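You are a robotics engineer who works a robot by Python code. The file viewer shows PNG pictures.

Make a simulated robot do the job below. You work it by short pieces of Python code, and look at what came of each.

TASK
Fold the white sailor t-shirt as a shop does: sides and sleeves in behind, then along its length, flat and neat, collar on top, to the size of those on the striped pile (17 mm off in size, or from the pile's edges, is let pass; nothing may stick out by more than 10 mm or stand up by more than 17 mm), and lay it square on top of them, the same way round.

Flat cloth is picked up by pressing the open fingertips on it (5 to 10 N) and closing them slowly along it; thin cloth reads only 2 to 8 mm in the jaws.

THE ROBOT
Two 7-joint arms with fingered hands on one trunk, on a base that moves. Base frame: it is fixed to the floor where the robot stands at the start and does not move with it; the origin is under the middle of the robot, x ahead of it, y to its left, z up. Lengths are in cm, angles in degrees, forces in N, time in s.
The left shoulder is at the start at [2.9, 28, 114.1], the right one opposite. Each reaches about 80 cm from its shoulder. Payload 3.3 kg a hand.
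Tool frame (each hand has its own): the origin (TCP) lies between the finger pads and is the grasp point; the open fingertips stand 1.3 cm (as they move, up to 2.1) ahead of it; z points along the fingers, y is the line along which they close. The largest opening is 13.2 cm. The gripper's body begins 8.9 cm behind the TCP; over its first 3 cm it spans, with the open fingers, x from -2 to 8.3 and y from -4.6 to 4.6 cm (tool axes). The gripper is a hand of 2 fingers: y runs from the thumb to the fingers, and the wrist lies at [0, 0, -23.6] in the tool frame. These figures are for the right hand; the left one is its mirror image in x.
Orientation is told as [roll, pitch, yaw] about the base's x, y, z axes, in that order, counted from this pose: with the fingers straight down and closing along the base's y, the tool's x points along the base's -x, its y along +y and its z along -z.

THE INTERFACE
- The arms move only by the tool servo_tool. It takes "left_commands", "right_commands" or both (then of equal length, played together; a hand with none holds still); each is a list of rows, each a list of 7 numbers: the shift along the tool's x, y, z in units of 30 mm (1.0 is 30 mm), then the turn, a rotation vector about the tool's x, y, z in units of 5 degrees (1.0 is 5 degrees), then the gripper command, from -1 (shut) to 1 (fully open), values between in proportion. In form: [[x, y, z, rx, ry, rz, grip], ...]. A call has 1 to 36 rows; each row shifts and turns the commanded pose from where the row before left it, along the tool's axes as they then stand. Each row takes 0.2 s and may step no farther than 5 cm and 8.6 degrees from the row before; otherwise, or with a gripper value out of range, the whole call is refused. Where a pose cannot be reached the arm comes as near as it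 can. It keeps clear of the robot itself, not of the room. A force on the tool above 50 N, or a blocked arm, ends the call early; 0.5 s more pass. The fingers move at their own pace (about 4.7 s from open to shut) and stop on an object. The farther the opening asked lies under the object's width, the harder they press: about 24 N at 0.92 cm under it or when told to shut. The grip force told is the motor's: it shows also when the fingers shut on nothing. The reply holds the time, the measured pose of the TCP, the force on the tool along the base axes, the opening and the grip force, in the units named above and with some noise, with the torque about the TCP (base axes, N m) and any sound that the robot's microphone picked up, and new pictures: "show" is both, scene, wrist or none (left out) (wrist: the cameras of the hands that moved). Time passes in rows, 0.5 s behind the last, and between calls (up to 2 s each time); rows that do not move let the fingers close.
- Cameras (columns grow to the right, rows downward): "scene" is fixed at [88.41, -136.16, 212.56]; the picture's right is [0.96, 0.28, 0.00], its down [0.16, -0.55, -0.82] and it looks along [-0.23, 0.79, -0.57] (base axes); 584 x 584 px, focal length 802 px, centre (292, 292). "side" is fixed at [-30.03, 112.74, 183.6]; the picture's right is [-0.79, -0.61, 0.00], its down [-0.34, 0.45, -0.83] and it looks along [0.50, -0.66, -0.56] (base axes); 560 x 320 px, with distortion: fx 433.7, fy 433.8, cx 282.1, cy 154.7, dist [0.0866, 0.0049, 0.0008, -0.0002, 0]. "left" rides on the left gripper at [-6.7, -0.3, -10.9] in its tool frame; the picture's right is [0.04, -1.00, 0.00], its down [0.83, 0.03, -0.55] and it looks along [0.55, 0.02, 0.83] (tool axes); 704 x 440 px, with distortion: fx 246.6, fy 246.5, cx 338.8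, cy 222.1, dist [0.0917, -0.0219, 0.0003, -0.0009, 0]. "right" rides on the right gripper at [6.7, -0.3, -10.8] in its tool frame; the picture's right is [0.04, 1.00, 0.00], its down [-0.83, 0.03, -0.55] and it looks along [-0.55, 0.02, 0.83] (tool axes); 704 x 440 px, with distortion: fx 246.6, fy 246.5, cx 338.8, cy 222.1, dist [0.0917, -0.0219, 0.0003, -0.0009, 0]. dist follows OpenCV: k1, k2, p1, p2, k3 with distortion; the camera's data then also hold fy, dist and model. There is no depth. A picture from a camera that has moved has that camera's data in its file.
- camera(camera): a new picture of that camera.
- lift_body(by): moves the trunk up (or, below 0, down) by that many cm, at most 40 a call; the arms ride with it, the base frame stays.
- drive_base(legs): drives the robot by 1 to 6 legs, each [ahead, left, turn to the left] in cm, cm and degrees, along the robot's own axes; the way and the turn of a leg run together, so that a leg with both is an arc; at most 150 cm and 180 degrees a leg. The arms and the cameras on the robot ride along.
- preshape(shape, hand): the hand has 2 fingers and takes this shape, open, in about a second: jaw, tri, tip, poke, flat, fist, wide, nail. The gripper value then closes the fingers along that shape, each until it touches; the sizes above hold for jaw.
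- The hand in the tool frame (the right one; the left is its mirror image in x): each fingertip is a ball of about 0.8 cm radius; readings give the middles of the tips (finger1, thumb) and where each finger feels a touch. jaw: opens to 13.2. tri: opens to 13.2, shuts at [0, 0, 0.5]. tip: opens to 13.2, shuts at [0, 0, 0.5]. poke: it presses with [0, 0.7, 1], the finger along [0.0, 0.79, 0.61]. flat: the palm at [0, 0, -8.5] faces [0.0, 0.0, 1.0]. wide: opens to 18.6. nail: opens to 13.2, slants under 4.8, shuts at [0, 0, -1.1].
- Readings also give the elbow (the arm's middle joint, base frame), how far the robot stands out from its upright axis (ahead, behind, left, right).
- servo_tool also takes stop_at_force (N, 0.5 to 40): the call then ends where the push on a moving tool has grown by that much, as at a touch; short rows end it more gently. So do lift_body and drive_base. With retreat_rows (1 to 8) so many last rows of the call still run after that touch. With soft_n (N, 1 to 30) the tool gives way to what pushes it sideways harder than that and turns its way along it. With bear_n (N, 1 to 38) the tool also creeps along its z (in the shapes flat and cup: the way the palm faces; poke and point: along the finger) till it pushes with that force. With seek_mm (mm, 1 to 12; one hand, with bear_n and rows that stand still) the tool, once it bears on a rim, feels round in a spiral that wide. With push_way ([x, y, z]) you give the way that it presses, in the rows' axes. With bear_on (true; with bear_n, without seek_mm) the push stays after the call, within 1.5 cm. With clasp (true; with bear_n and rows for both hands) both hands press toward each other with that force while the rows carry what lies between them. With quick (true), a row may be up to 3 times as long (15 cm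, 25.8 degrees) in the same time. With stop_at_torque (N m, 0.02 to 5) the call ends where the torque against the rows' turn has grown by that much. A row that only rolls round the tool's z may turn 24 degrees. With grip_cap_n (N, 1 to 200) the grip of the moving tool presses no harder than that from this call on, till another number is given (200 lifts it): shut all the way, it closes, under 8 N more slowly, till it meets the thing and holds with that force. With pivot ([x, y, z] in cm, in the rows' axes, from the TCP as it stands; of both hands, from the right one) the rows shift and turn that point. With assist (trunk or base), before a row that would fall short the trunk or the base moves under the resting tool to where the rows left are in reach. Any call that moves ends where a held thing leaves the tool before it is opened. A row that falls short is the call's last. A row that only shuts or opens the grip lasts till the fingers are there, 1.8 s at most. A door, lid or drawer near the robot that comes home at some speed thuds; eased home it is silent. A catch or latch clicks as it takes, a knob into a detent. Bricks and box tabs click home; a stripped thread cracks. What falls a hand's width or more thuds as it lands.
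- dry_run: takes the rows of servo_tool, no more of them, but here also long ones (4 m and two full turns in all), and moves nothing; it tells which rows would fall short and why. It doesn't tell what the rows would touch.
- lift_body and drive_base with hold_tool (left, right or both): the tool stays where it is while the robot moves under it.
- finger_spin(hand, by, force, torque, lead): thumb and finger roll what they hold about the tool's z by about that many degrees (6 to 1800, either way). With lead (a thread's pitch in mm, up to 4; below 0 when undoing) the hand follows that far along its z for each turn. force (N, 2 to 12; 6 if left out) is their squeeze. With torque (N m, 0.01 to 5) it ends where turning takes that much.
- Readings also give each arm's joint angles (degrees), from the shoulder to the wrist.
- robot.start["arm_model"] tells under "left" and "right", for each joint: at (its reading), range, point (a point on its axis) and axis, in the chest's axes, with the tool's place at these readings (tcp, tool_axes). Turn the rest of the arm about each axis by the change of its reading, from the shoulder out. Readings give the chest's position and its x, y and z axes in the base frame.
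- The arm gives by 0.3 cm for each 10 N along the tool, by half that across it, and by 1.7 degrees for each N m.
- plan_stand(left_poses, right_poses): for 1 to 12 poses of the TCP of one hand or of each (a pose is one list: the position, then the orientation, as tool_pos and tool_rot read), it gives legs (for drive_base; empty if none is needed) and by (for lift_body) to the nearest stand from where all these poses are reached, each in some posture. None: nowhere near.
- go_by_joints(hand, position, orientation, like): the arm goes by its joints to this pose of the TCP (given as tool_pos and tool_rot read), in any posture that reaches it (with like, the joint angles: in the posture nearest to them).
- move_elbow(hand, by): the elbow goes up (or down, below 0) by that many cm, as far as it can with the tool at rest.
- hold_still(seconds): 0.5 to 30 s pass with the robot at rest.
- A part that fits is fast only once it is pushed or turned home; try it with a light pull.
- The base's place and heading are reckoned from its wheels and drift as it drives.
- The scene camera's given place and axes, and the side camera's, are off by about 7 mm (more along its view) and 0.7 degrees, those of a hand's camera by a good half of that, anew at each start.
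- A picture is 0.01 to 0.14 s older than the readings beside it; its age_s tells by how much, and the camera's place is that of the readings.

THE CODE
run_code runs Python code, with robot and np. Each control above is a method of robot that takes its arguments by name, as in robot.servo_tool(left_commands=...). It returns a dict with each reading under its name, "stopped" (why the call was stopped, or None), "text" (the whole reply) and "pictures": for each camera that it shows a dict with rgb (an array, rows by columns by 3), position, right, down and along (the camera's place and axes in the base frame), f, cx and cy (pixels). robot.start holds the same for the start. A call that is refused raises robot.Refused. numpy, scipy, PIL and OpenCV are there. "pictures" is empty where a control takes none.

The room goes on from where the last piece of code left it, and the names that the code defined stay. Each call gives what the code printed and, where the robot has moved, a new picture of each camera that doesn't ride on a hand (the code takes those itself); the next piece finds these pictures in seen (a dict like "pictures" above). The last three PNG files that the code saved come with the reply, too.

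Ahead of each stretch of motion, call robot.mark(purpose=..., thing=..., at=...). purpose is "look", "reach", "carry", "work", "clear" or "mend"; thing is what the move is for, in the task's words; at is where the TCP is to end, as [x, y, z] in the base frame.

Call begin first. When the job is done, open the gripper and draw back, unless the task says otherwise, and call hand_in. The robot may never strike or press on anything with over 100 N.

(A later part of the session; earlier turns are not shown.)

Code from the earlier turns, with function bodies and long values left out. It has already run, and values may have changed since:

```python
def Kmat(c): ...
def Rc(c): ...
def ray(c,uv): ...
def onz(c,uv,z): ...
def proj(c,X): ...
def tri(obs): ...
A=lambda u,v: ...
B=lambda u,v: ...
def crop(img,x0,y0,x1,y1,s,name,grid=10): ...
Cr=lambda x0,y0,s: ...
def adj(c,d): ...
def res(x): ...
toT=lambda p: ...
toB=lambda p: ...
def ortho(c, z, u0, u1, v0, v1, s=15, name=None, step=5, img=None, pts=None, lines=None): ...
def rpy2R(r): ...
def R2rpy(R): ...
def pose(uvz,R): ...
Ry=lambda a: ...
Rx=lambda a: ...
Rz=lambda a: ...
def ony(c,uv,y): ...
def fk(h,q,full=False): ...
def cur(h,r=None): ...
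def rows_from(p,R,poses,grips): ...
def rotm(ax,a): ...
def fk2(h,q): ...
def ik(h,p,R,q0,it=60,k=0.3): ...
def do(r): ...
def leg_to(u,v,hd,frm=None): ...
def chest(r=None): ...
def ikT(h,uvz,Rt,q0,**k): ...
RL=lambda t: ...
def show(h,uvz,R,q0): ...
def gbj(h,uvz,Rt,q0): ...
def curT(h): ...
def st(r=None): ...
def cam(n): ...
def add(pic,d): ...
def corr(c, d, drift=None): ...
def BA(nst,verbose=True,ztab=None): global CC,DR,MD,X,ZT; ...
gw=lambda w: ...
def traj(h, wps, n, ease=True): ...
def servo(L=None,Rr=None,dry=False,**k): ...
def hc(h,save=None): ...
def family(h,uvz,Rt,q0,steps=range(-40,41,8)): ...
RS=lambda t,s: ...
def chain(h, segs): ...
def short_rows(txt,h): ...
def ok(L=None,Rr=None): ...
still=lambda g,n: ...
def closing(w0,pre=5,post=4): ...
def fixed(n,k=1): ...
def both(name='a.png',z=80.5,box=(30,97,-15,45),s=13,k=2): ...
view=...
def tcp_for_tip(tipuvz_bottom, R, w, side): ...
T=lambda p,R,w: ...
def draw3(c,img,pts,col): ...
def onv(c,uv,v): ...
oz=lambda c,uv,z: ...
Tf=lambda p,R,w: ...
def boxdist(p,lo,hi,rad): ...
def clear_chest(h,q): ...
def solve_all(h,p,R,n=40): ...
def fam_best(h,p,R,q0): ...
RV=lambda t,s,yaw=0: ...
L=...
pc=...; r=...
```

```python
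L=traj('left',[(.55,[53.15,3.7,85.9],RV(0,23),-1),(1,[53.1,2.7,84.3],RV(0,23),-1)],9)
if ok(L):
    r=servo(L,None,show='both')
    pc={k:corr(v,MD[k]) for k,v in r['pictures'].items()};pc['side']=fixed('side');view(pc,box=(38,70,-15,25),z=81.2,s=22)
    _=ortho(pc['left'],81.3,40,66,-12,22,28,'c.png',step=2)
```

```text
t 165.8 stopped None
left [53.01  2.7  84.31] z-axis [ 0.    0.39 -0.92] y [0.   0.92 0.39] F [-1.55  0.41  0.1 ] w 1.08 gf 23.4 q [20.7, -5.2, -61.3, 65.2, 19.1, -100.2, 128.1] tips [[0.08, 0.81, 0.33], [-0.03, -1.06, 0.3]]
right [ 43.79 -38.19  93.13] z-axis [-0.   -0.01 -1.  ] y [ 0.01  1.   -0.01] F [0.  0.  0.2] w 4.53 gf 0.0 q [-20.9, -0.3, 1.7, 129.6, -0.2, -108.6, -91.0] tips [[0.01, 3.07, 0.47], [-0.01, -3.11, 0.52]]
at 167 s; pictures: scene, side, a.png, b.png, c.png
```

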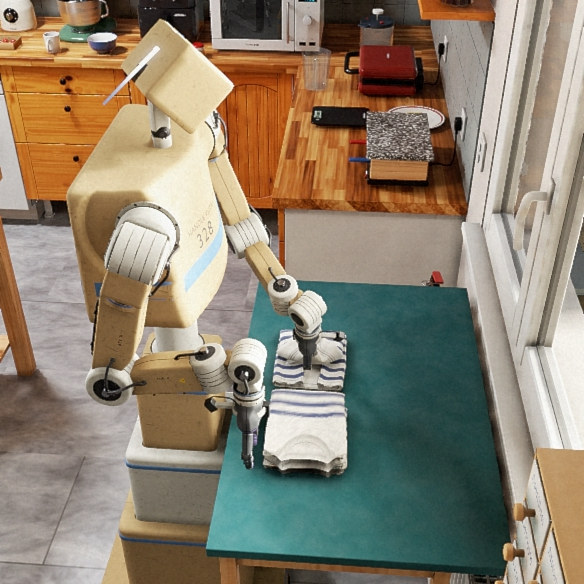

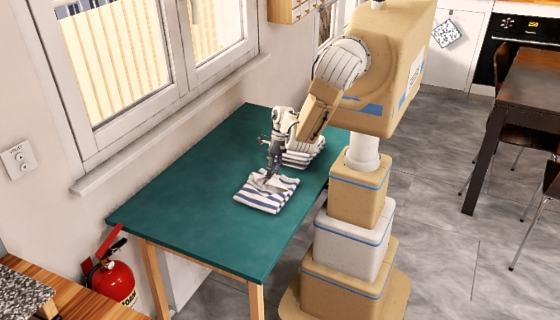

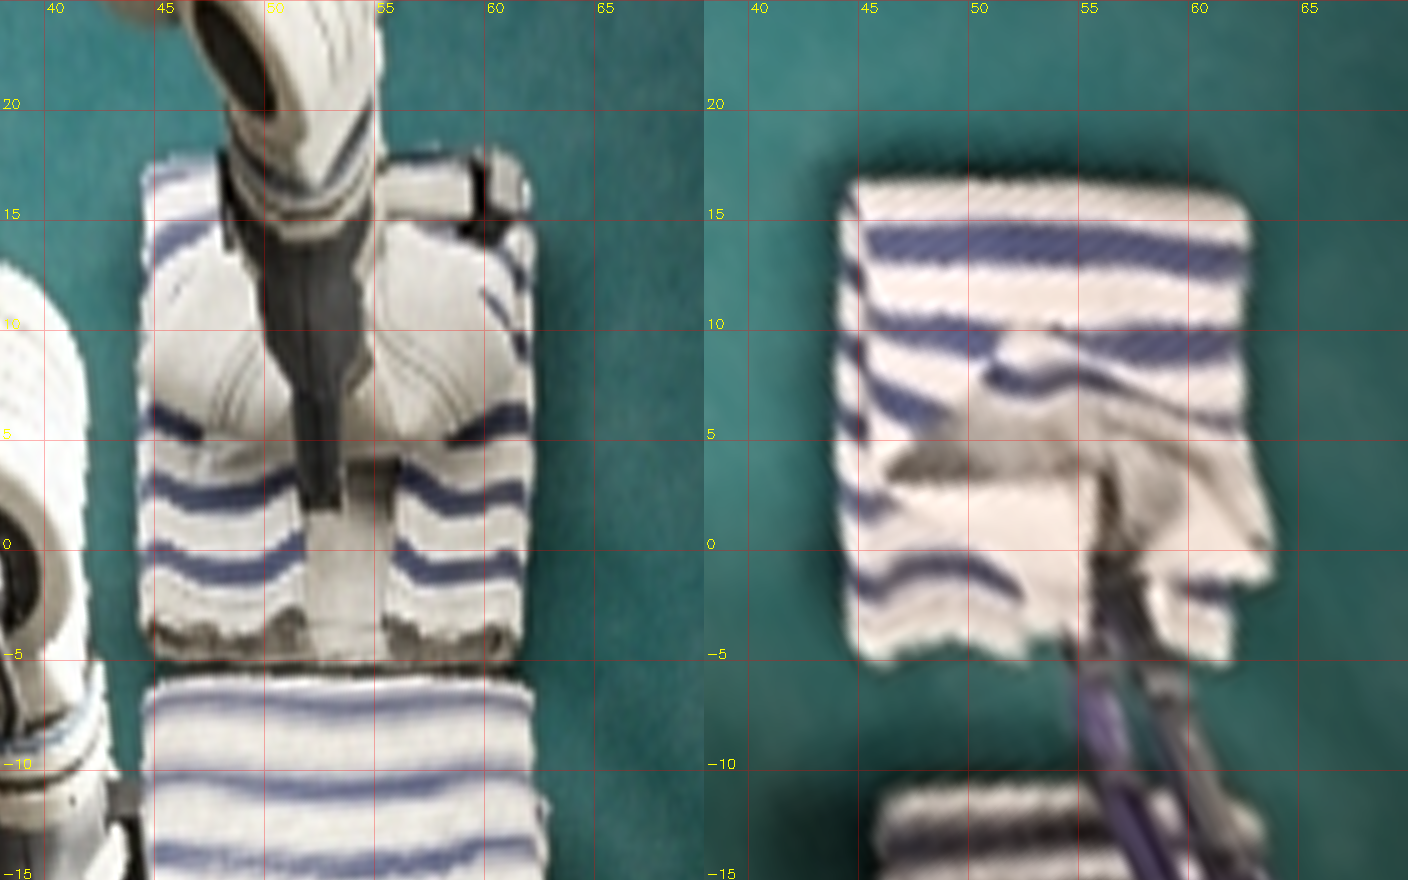

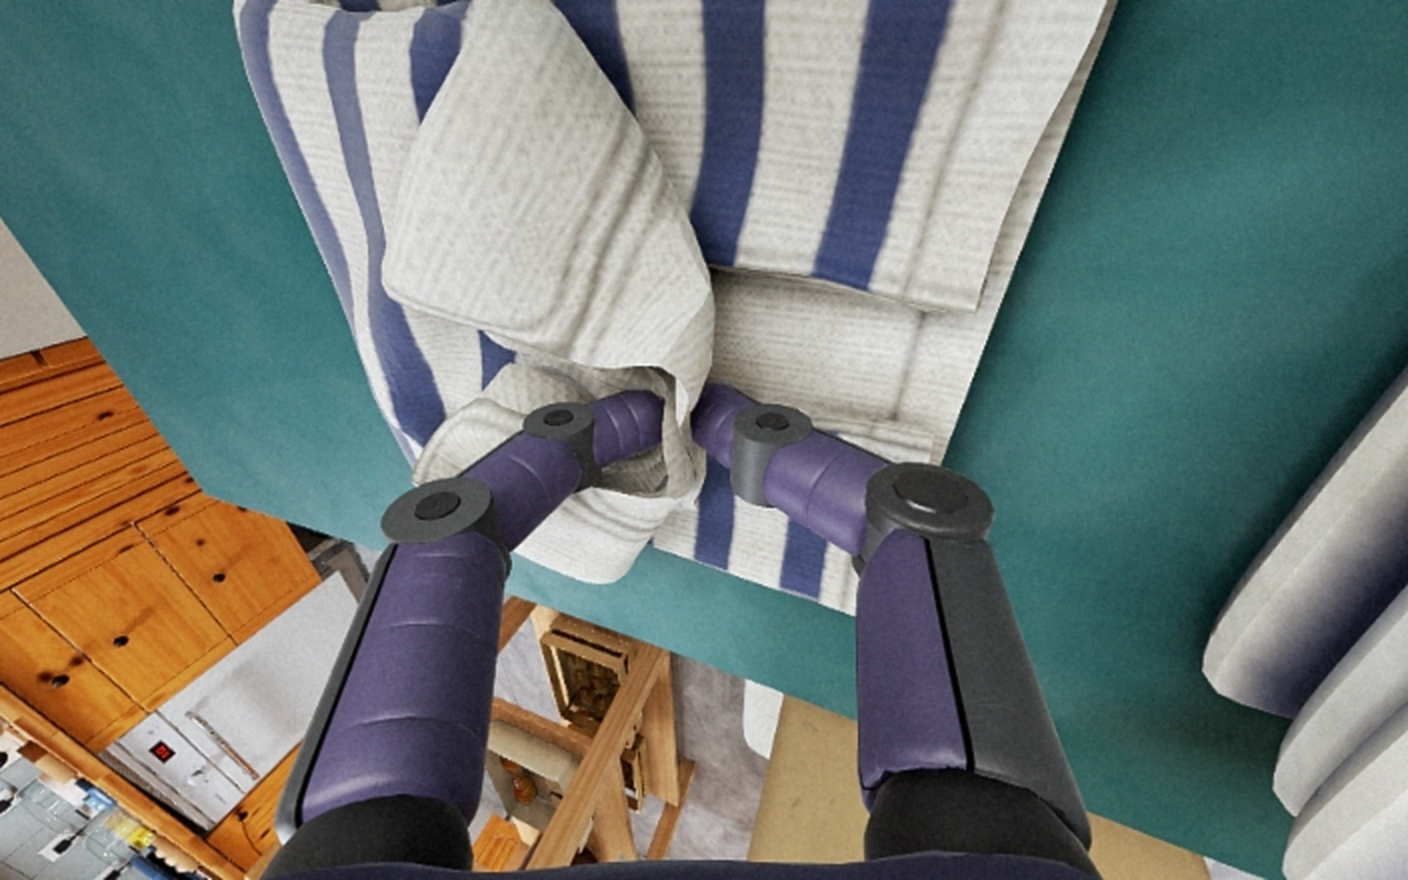

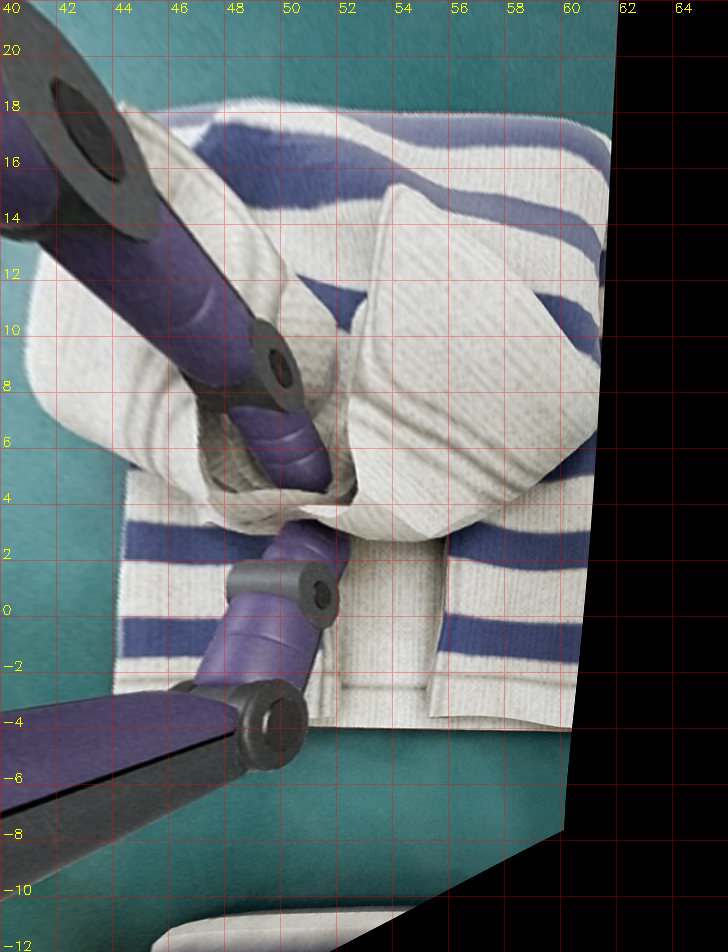

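```python
L=traj('left',[(.35,Tf([53.05,3.9,83.5],RV(0,13),3),RV(0,13),gw(3)),(1,Tf([53.1,4.5,83.3],RV(0,-8),8),RV(0,-8),gw(8))],16,ease=False)
if ok(L):
    r=servo(L,None,show='both')
    pc={k:corr(v,MD[k]) for k,v in r['pictures'].items()};pc['side']=fixed('side');view(pc,box=(38,70,-15,25),z=82,s=22)
    _=ortho(pc['left'],82,40,66,-12,22,28,'c.png',step=2)
```

```text
t 170.6 stopped None
left [53.11 -0.18 85.23] z-axis [-0.01 -0.14 -0.99] y [ 0.    0.99 -0.14] F [ 0.39 -0.08 -0.3 ] w 7.92 gf 0.2 q [1.2, -8.7, -24.2, 87.8, 12.1, -89.3, 102.3] tips [[-0.03, 4.67, 0.6], [0.0, -4.86, 0.53]]
right [ 43.79 -38.18  93.14] z-axis [-0.   -0.01 -1.  ] y [ 0.01  1.   -0.01] F [0.04 0.2  0.  ] w 4.53 gf 0.1 q [-20.8, -0.3, 1.7, 129.6, -0.2, -108.6, -91.0] tips [[0.01, 3.07, 0.47], [-0.01, -3.11, 0.52]]
at 171 s; pictures: scene, side, a.png, b.png, c.png
```

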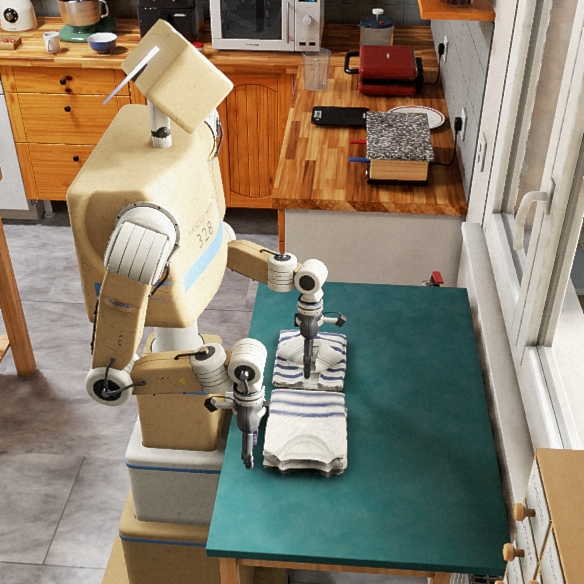

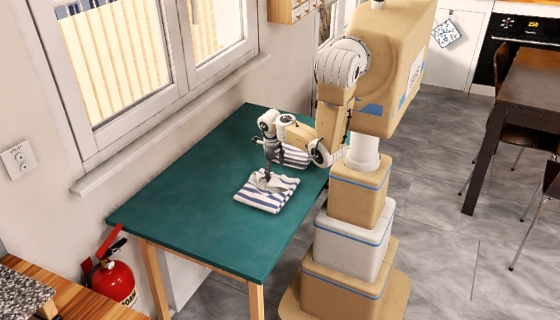

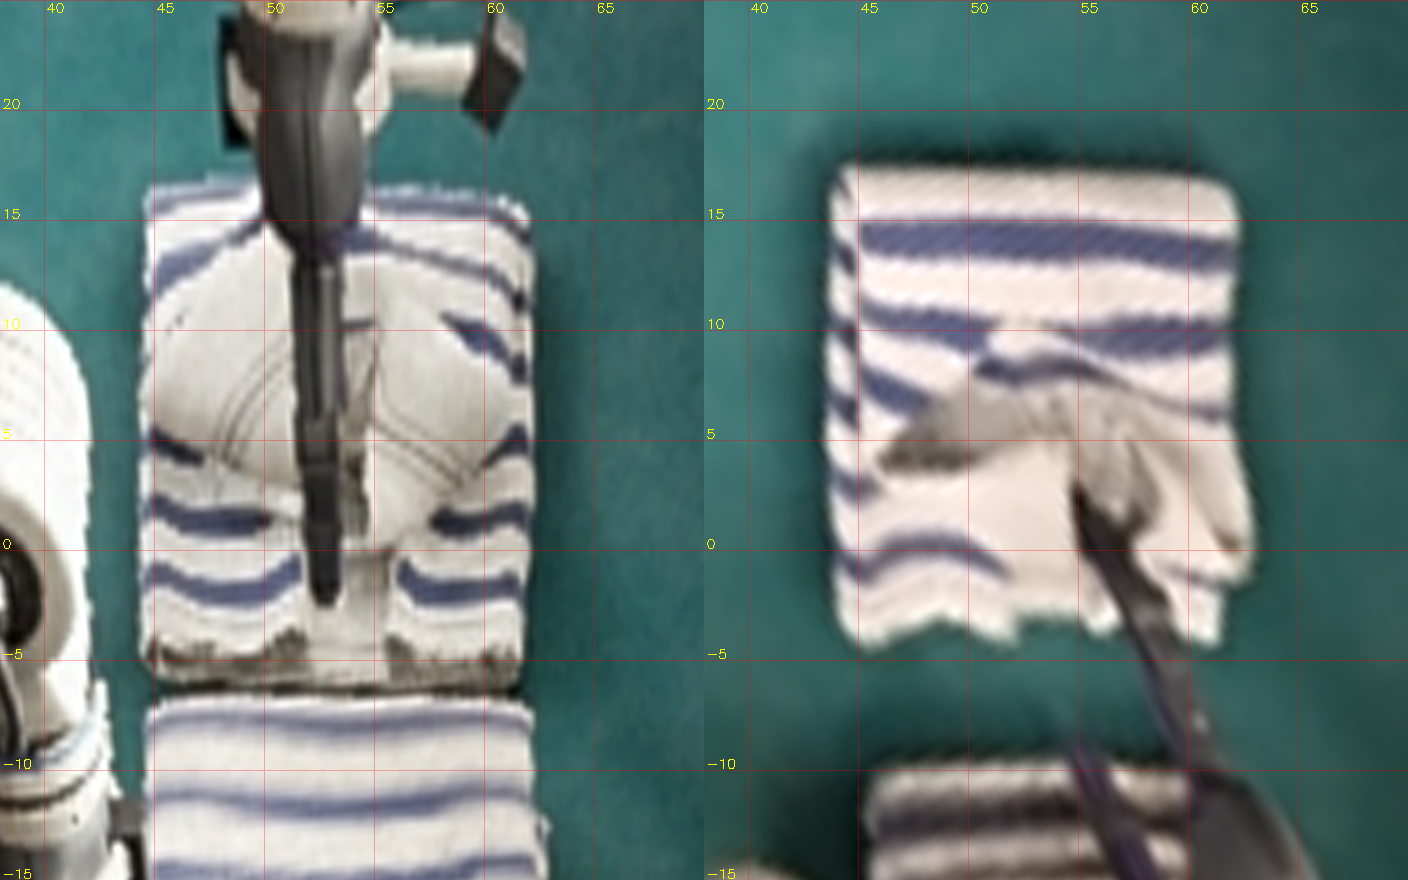

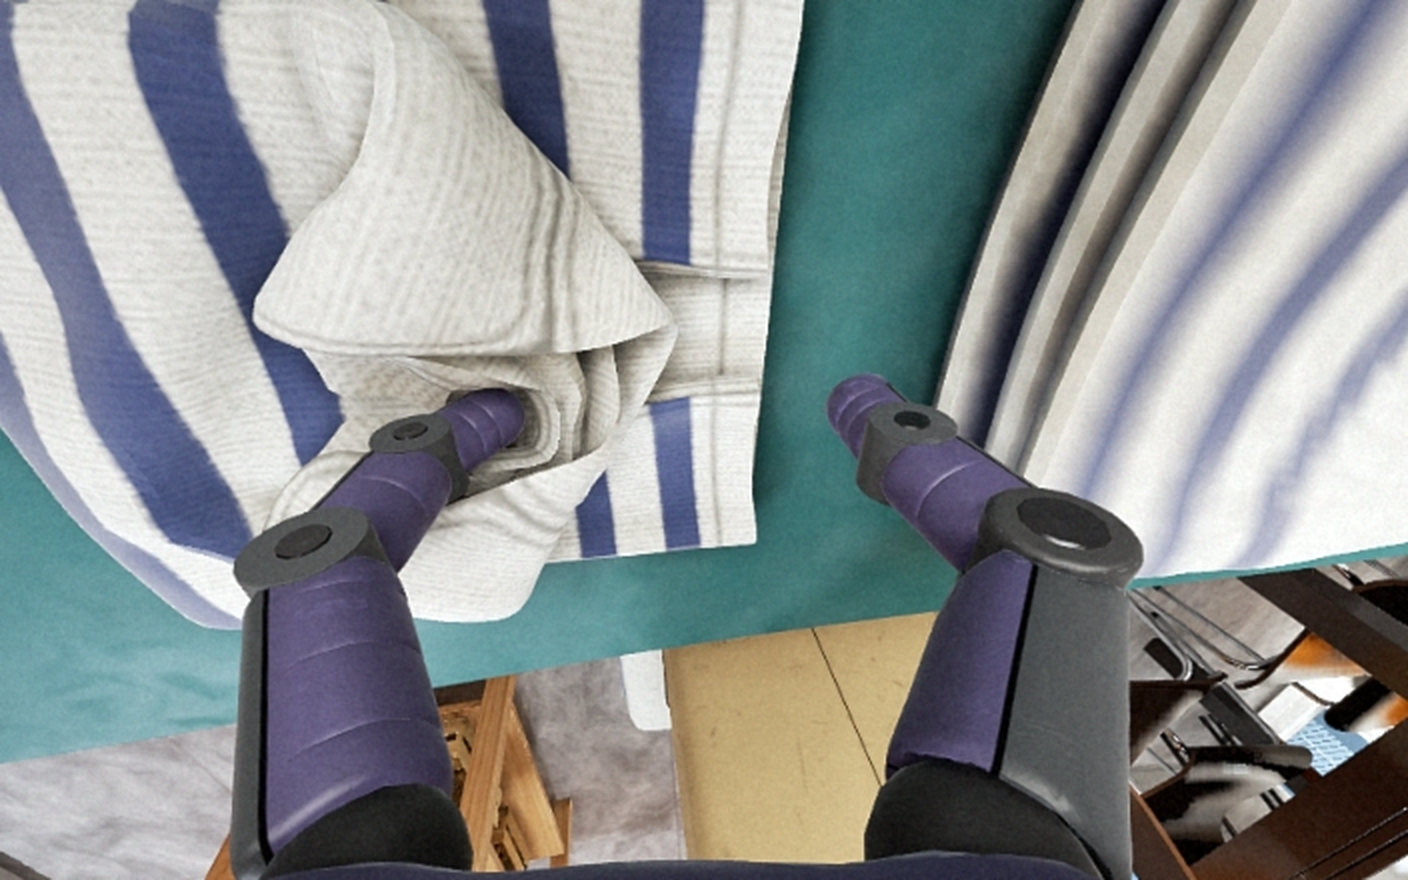

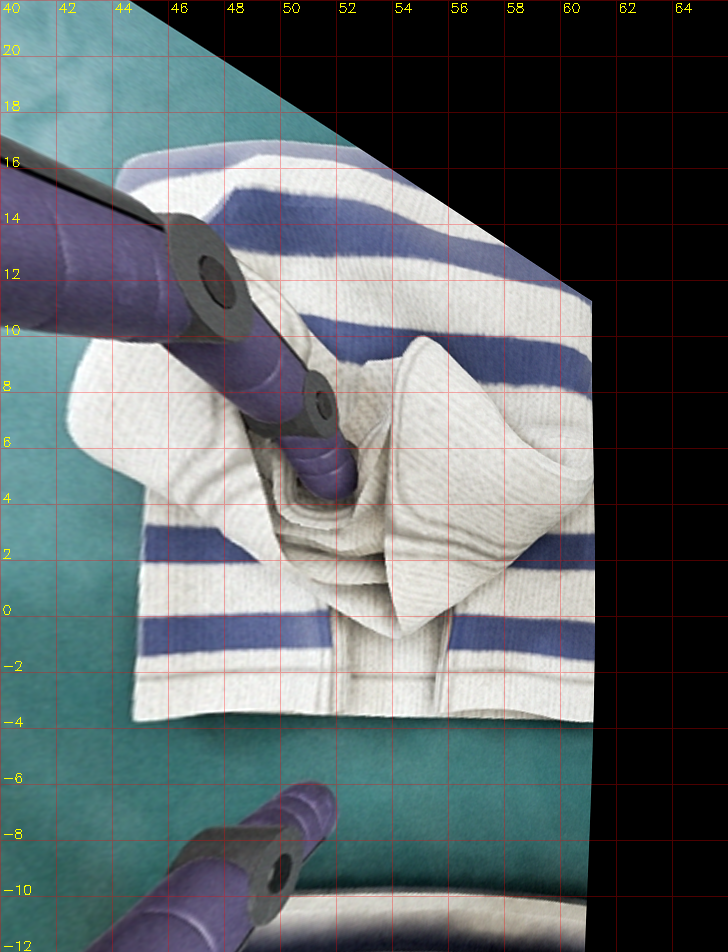

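```python
for s,t in((-8,0),(0,0),(-15,0),(-8,10),(-8,-8)):
    segs=[(Tf([53.1,v,z],RV(t,s),w),RV(t,s)) for v,z,w in((3.5,82.9,7.5),(2,82.5,7),(0.5,82.1,6),(-1,81.9,5),(-2.5,81.8,4),(-4,81.8,3),(-4.5,83.5,3))]
    r=robot.dry_run(left_commands=chain('left',segs));print(s,t,short_rows(r['text'],'left'))
crop(fixed('scene',4)['rgb'],265,315,355,400,12,'a.png')
crop(fixed('side',4)['rgb'],225,150,310,220,14,'b.png')
```

```text
-8 0 ([7], "row 7: the arm would meet the robot's body; short by 0.9 cm and 0.0 degrees; another posture of the arm reache")
0 0 ([5, 6, 7], "row 5: the arm would meet the robot's body; short by 1.0 cm and 0.0 degrees; the last pose is in reach with th")
-15 0 ([], '')
-8 10 ([], '')
-8 -8 ([1, 2, 3, 4, 5, 6], "row 1: the arm would meet the robot's body; short by 0.9 cm and 8.0 degrees; another posture of the arm reache")
at 171 s; pictures: scene, side, a.png, b.png
```

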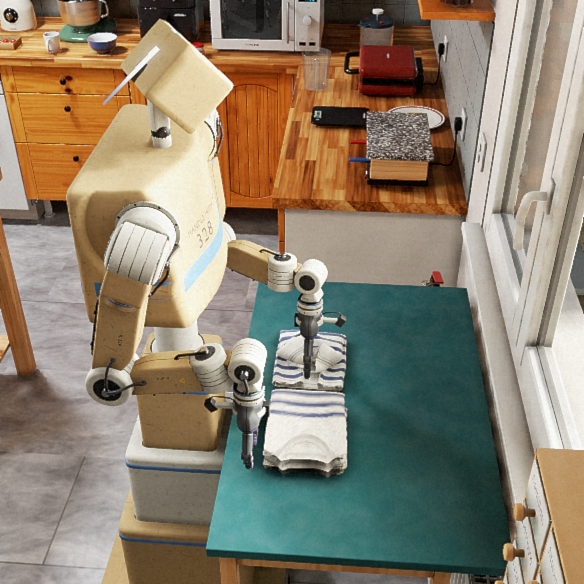

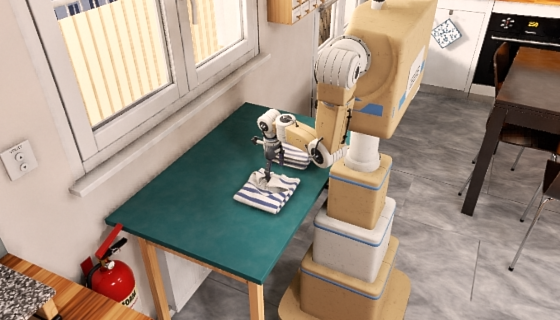

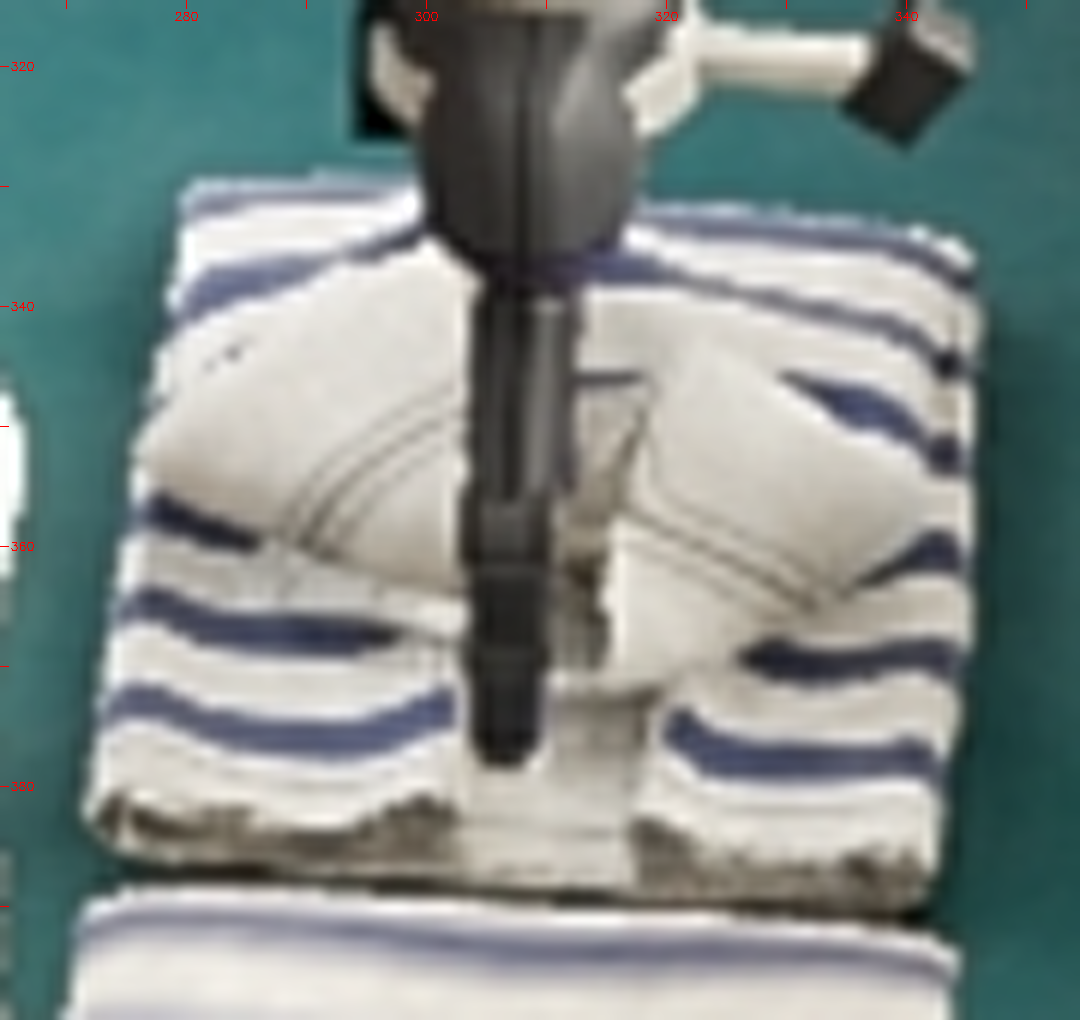

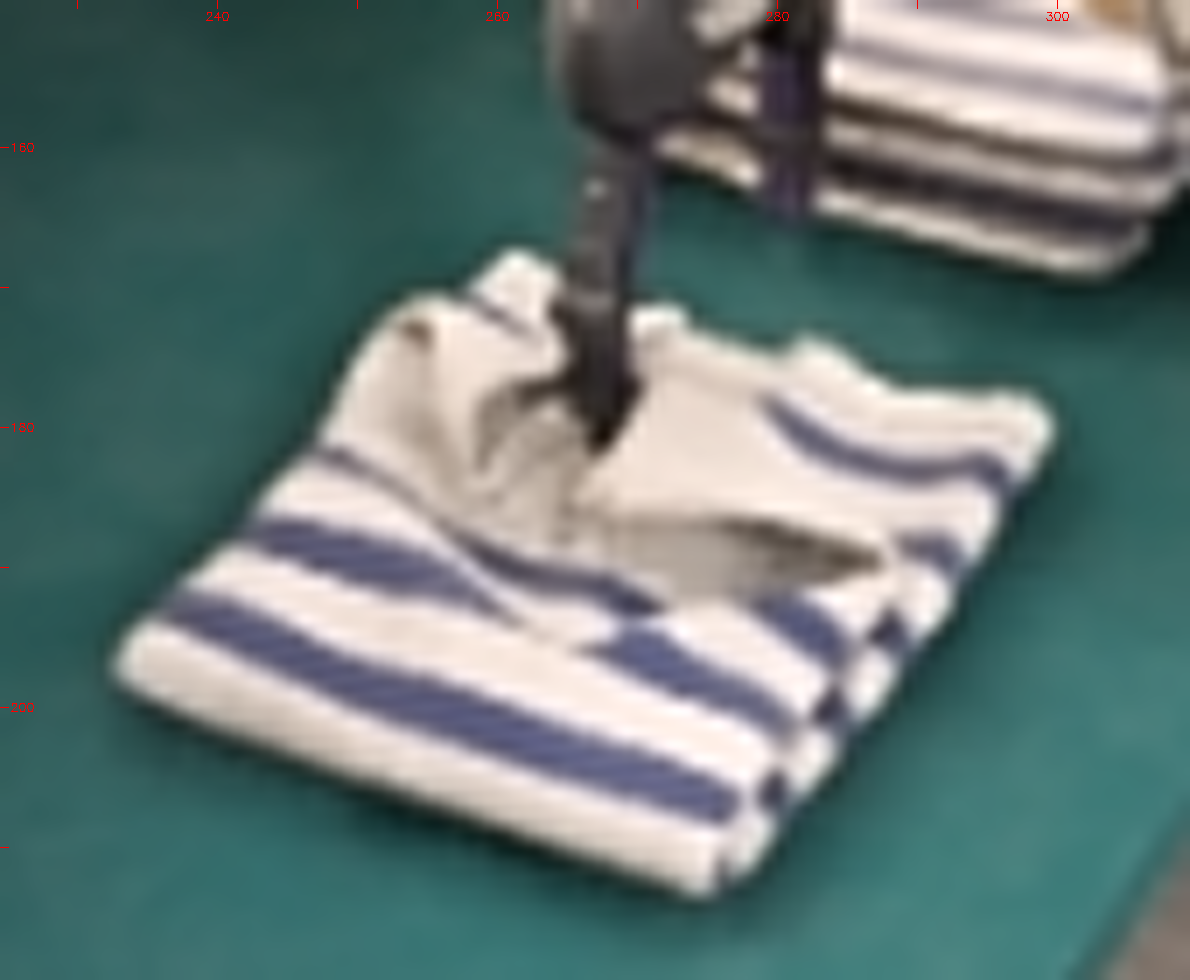

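```python
robot.mark(purpose='work',thing='collar and shoulders of the white sailor t-shirt, stroked flat',at=[float(x) for x in toB([53.1,-4.5,83.8])])
Ra_=RV(3,-12);Rb_=RV(4,-16)
L=traj('left',[(.25,Tf([53.1,4.0,82.6],Ra_,7.2),Ra_,gw(7.2)),(.6,Tf([53.1,1.5,82.2],Rb_,6),Rb_,gw(6)),(1,Tf([53.1,-1.5,81.9],Rb_,4.5),Rb_,gw(4.5))],16)
if ok(L):
    r=servo(L,None,show='both')
    pc={k:corr(v,MD[k]) for k,v in r['pictures'].items()};pc['side']=fixed('side');view(pc,box=(38,70,-15,25),z=82,s=22)
    _=ortho(pc['left'],82,40,66,-12,22,28,'c.png',step=2)
```

```text
t 175.5 stopped None
left [53.05 -4.41 84.08] z-axis [ 0.07 -0.27 -0.96] y [-0.    0.96 -0.27] F [ 1.02  0.   -0.6 ] w 4.44 gf 0.1 q [-0.6, -8.8, -17.7, 85.0, -24.2, -77.1, 131.9] tips [[-0.01, 3.01, 0.48], [-0.03, -3.17, 0.56]]
right [ 43.79 -38.18  93.14] z-axis [-0.   -0.01 -1.  ] y [ 0.01  1.   -0.01] F [-0.18  0.14  0.1 ] w 4.53 gf 0.1 q [-20.8, -0.3, 1.7, 129.6, -0.2, -108.6, -91.0] tips [[0.01, 3.07, 0.47], [-0.01, -3.11, 0.52]]
at 176 s; pictures: scene, side, a.png, b.png, c.png
```

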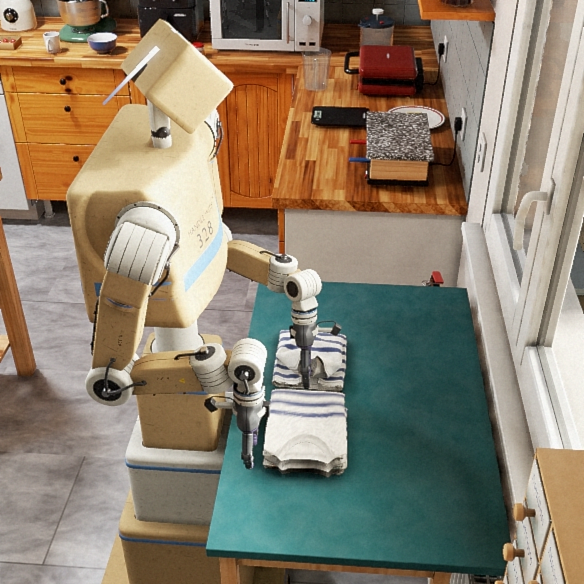

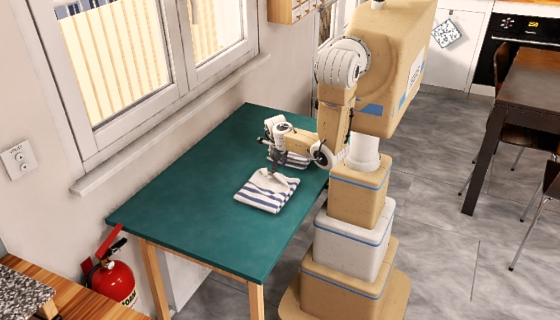

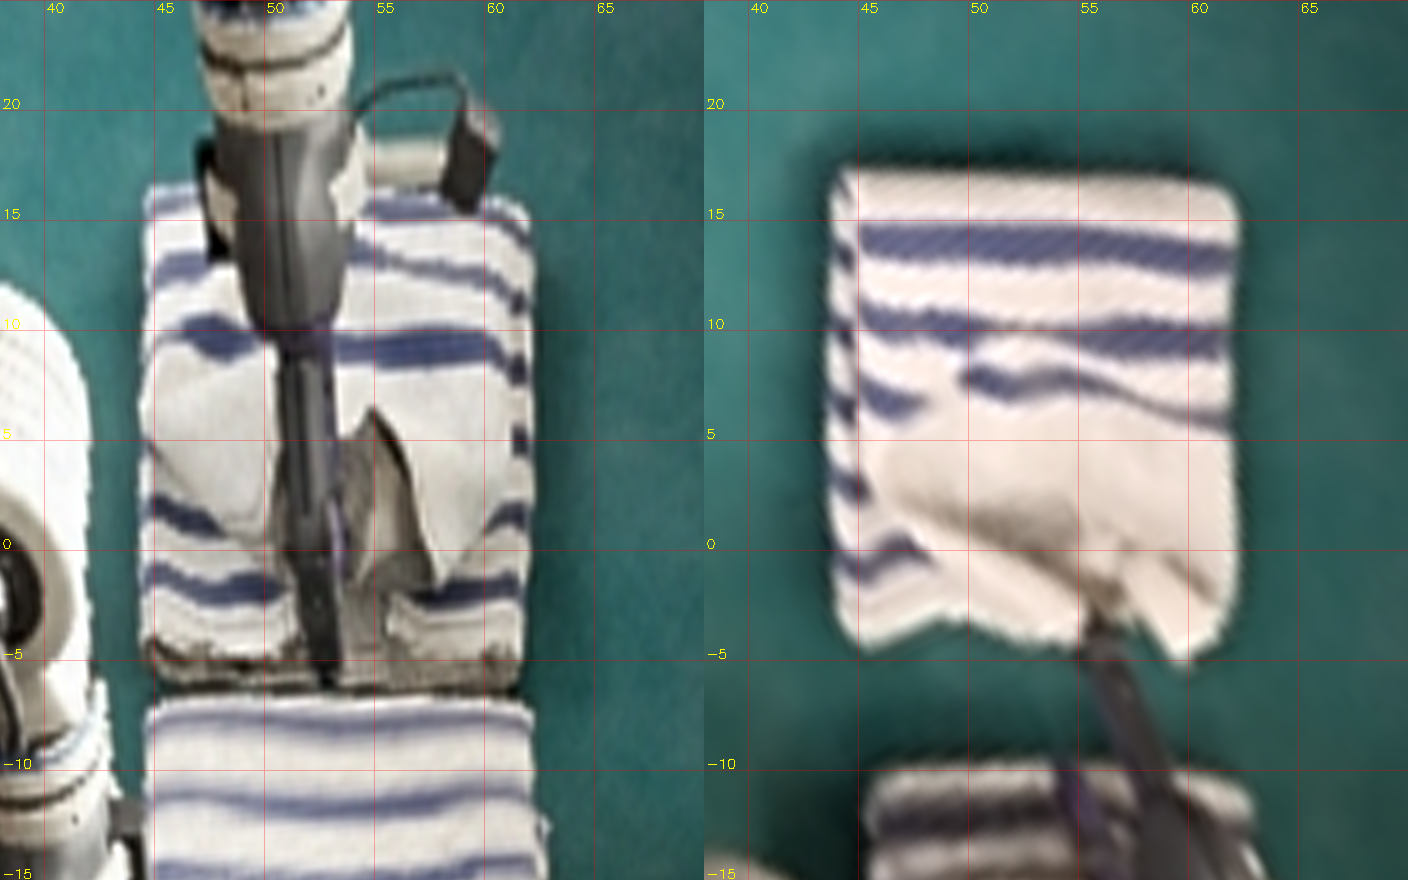

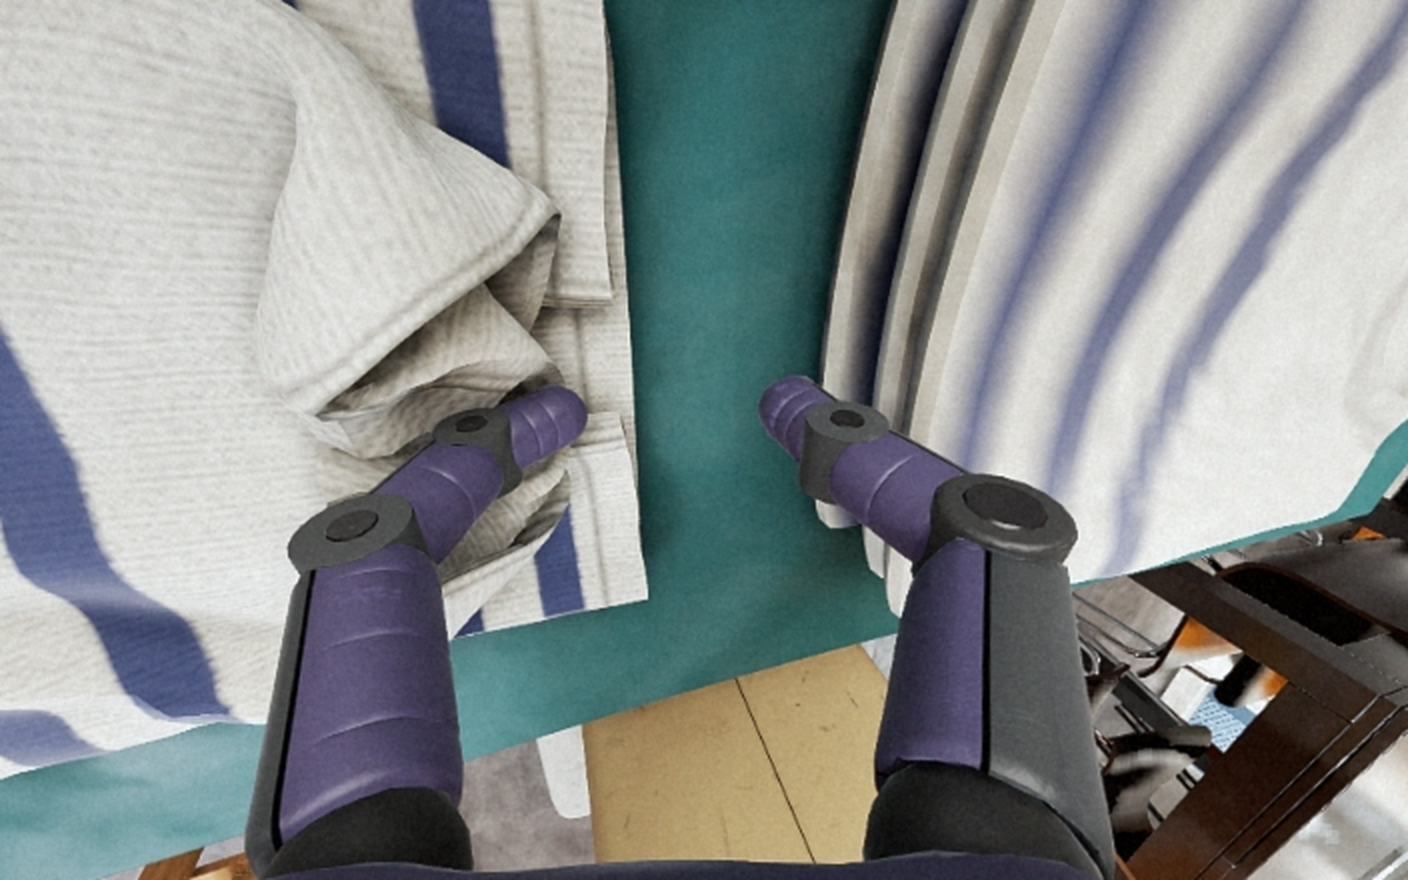

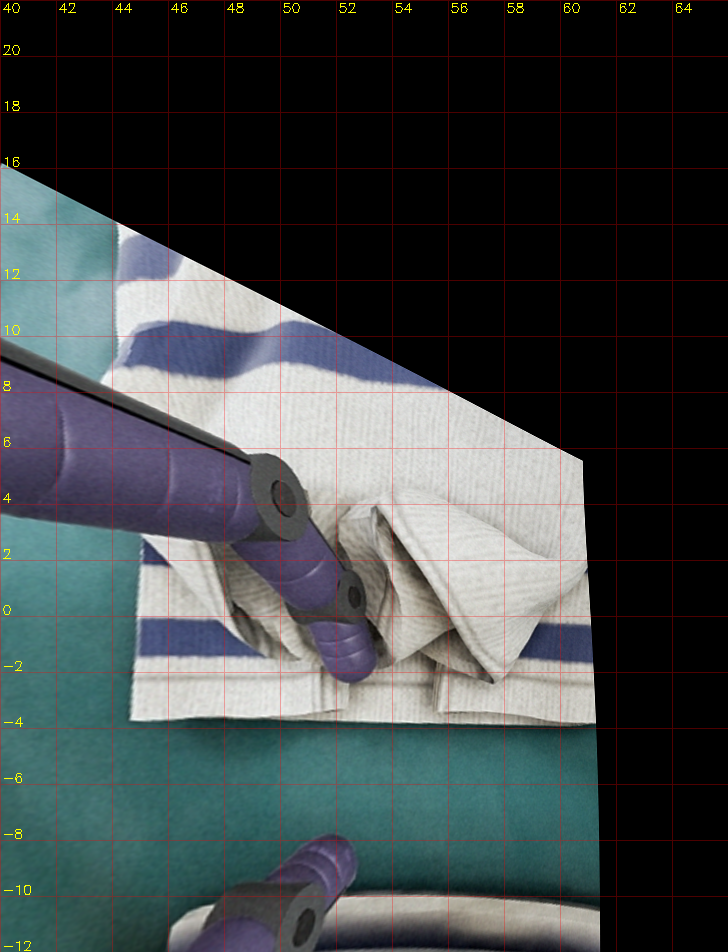

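```python
pc={'scene':fixed('scene',4),'side':fixed('side',4),'left':hc('left'),'right':hc('right')}
view(pc,box=(38,70,-15,25),z=82,s=22)
```

```text
at 176 s; pictures: a.png, b.png, c.png
```

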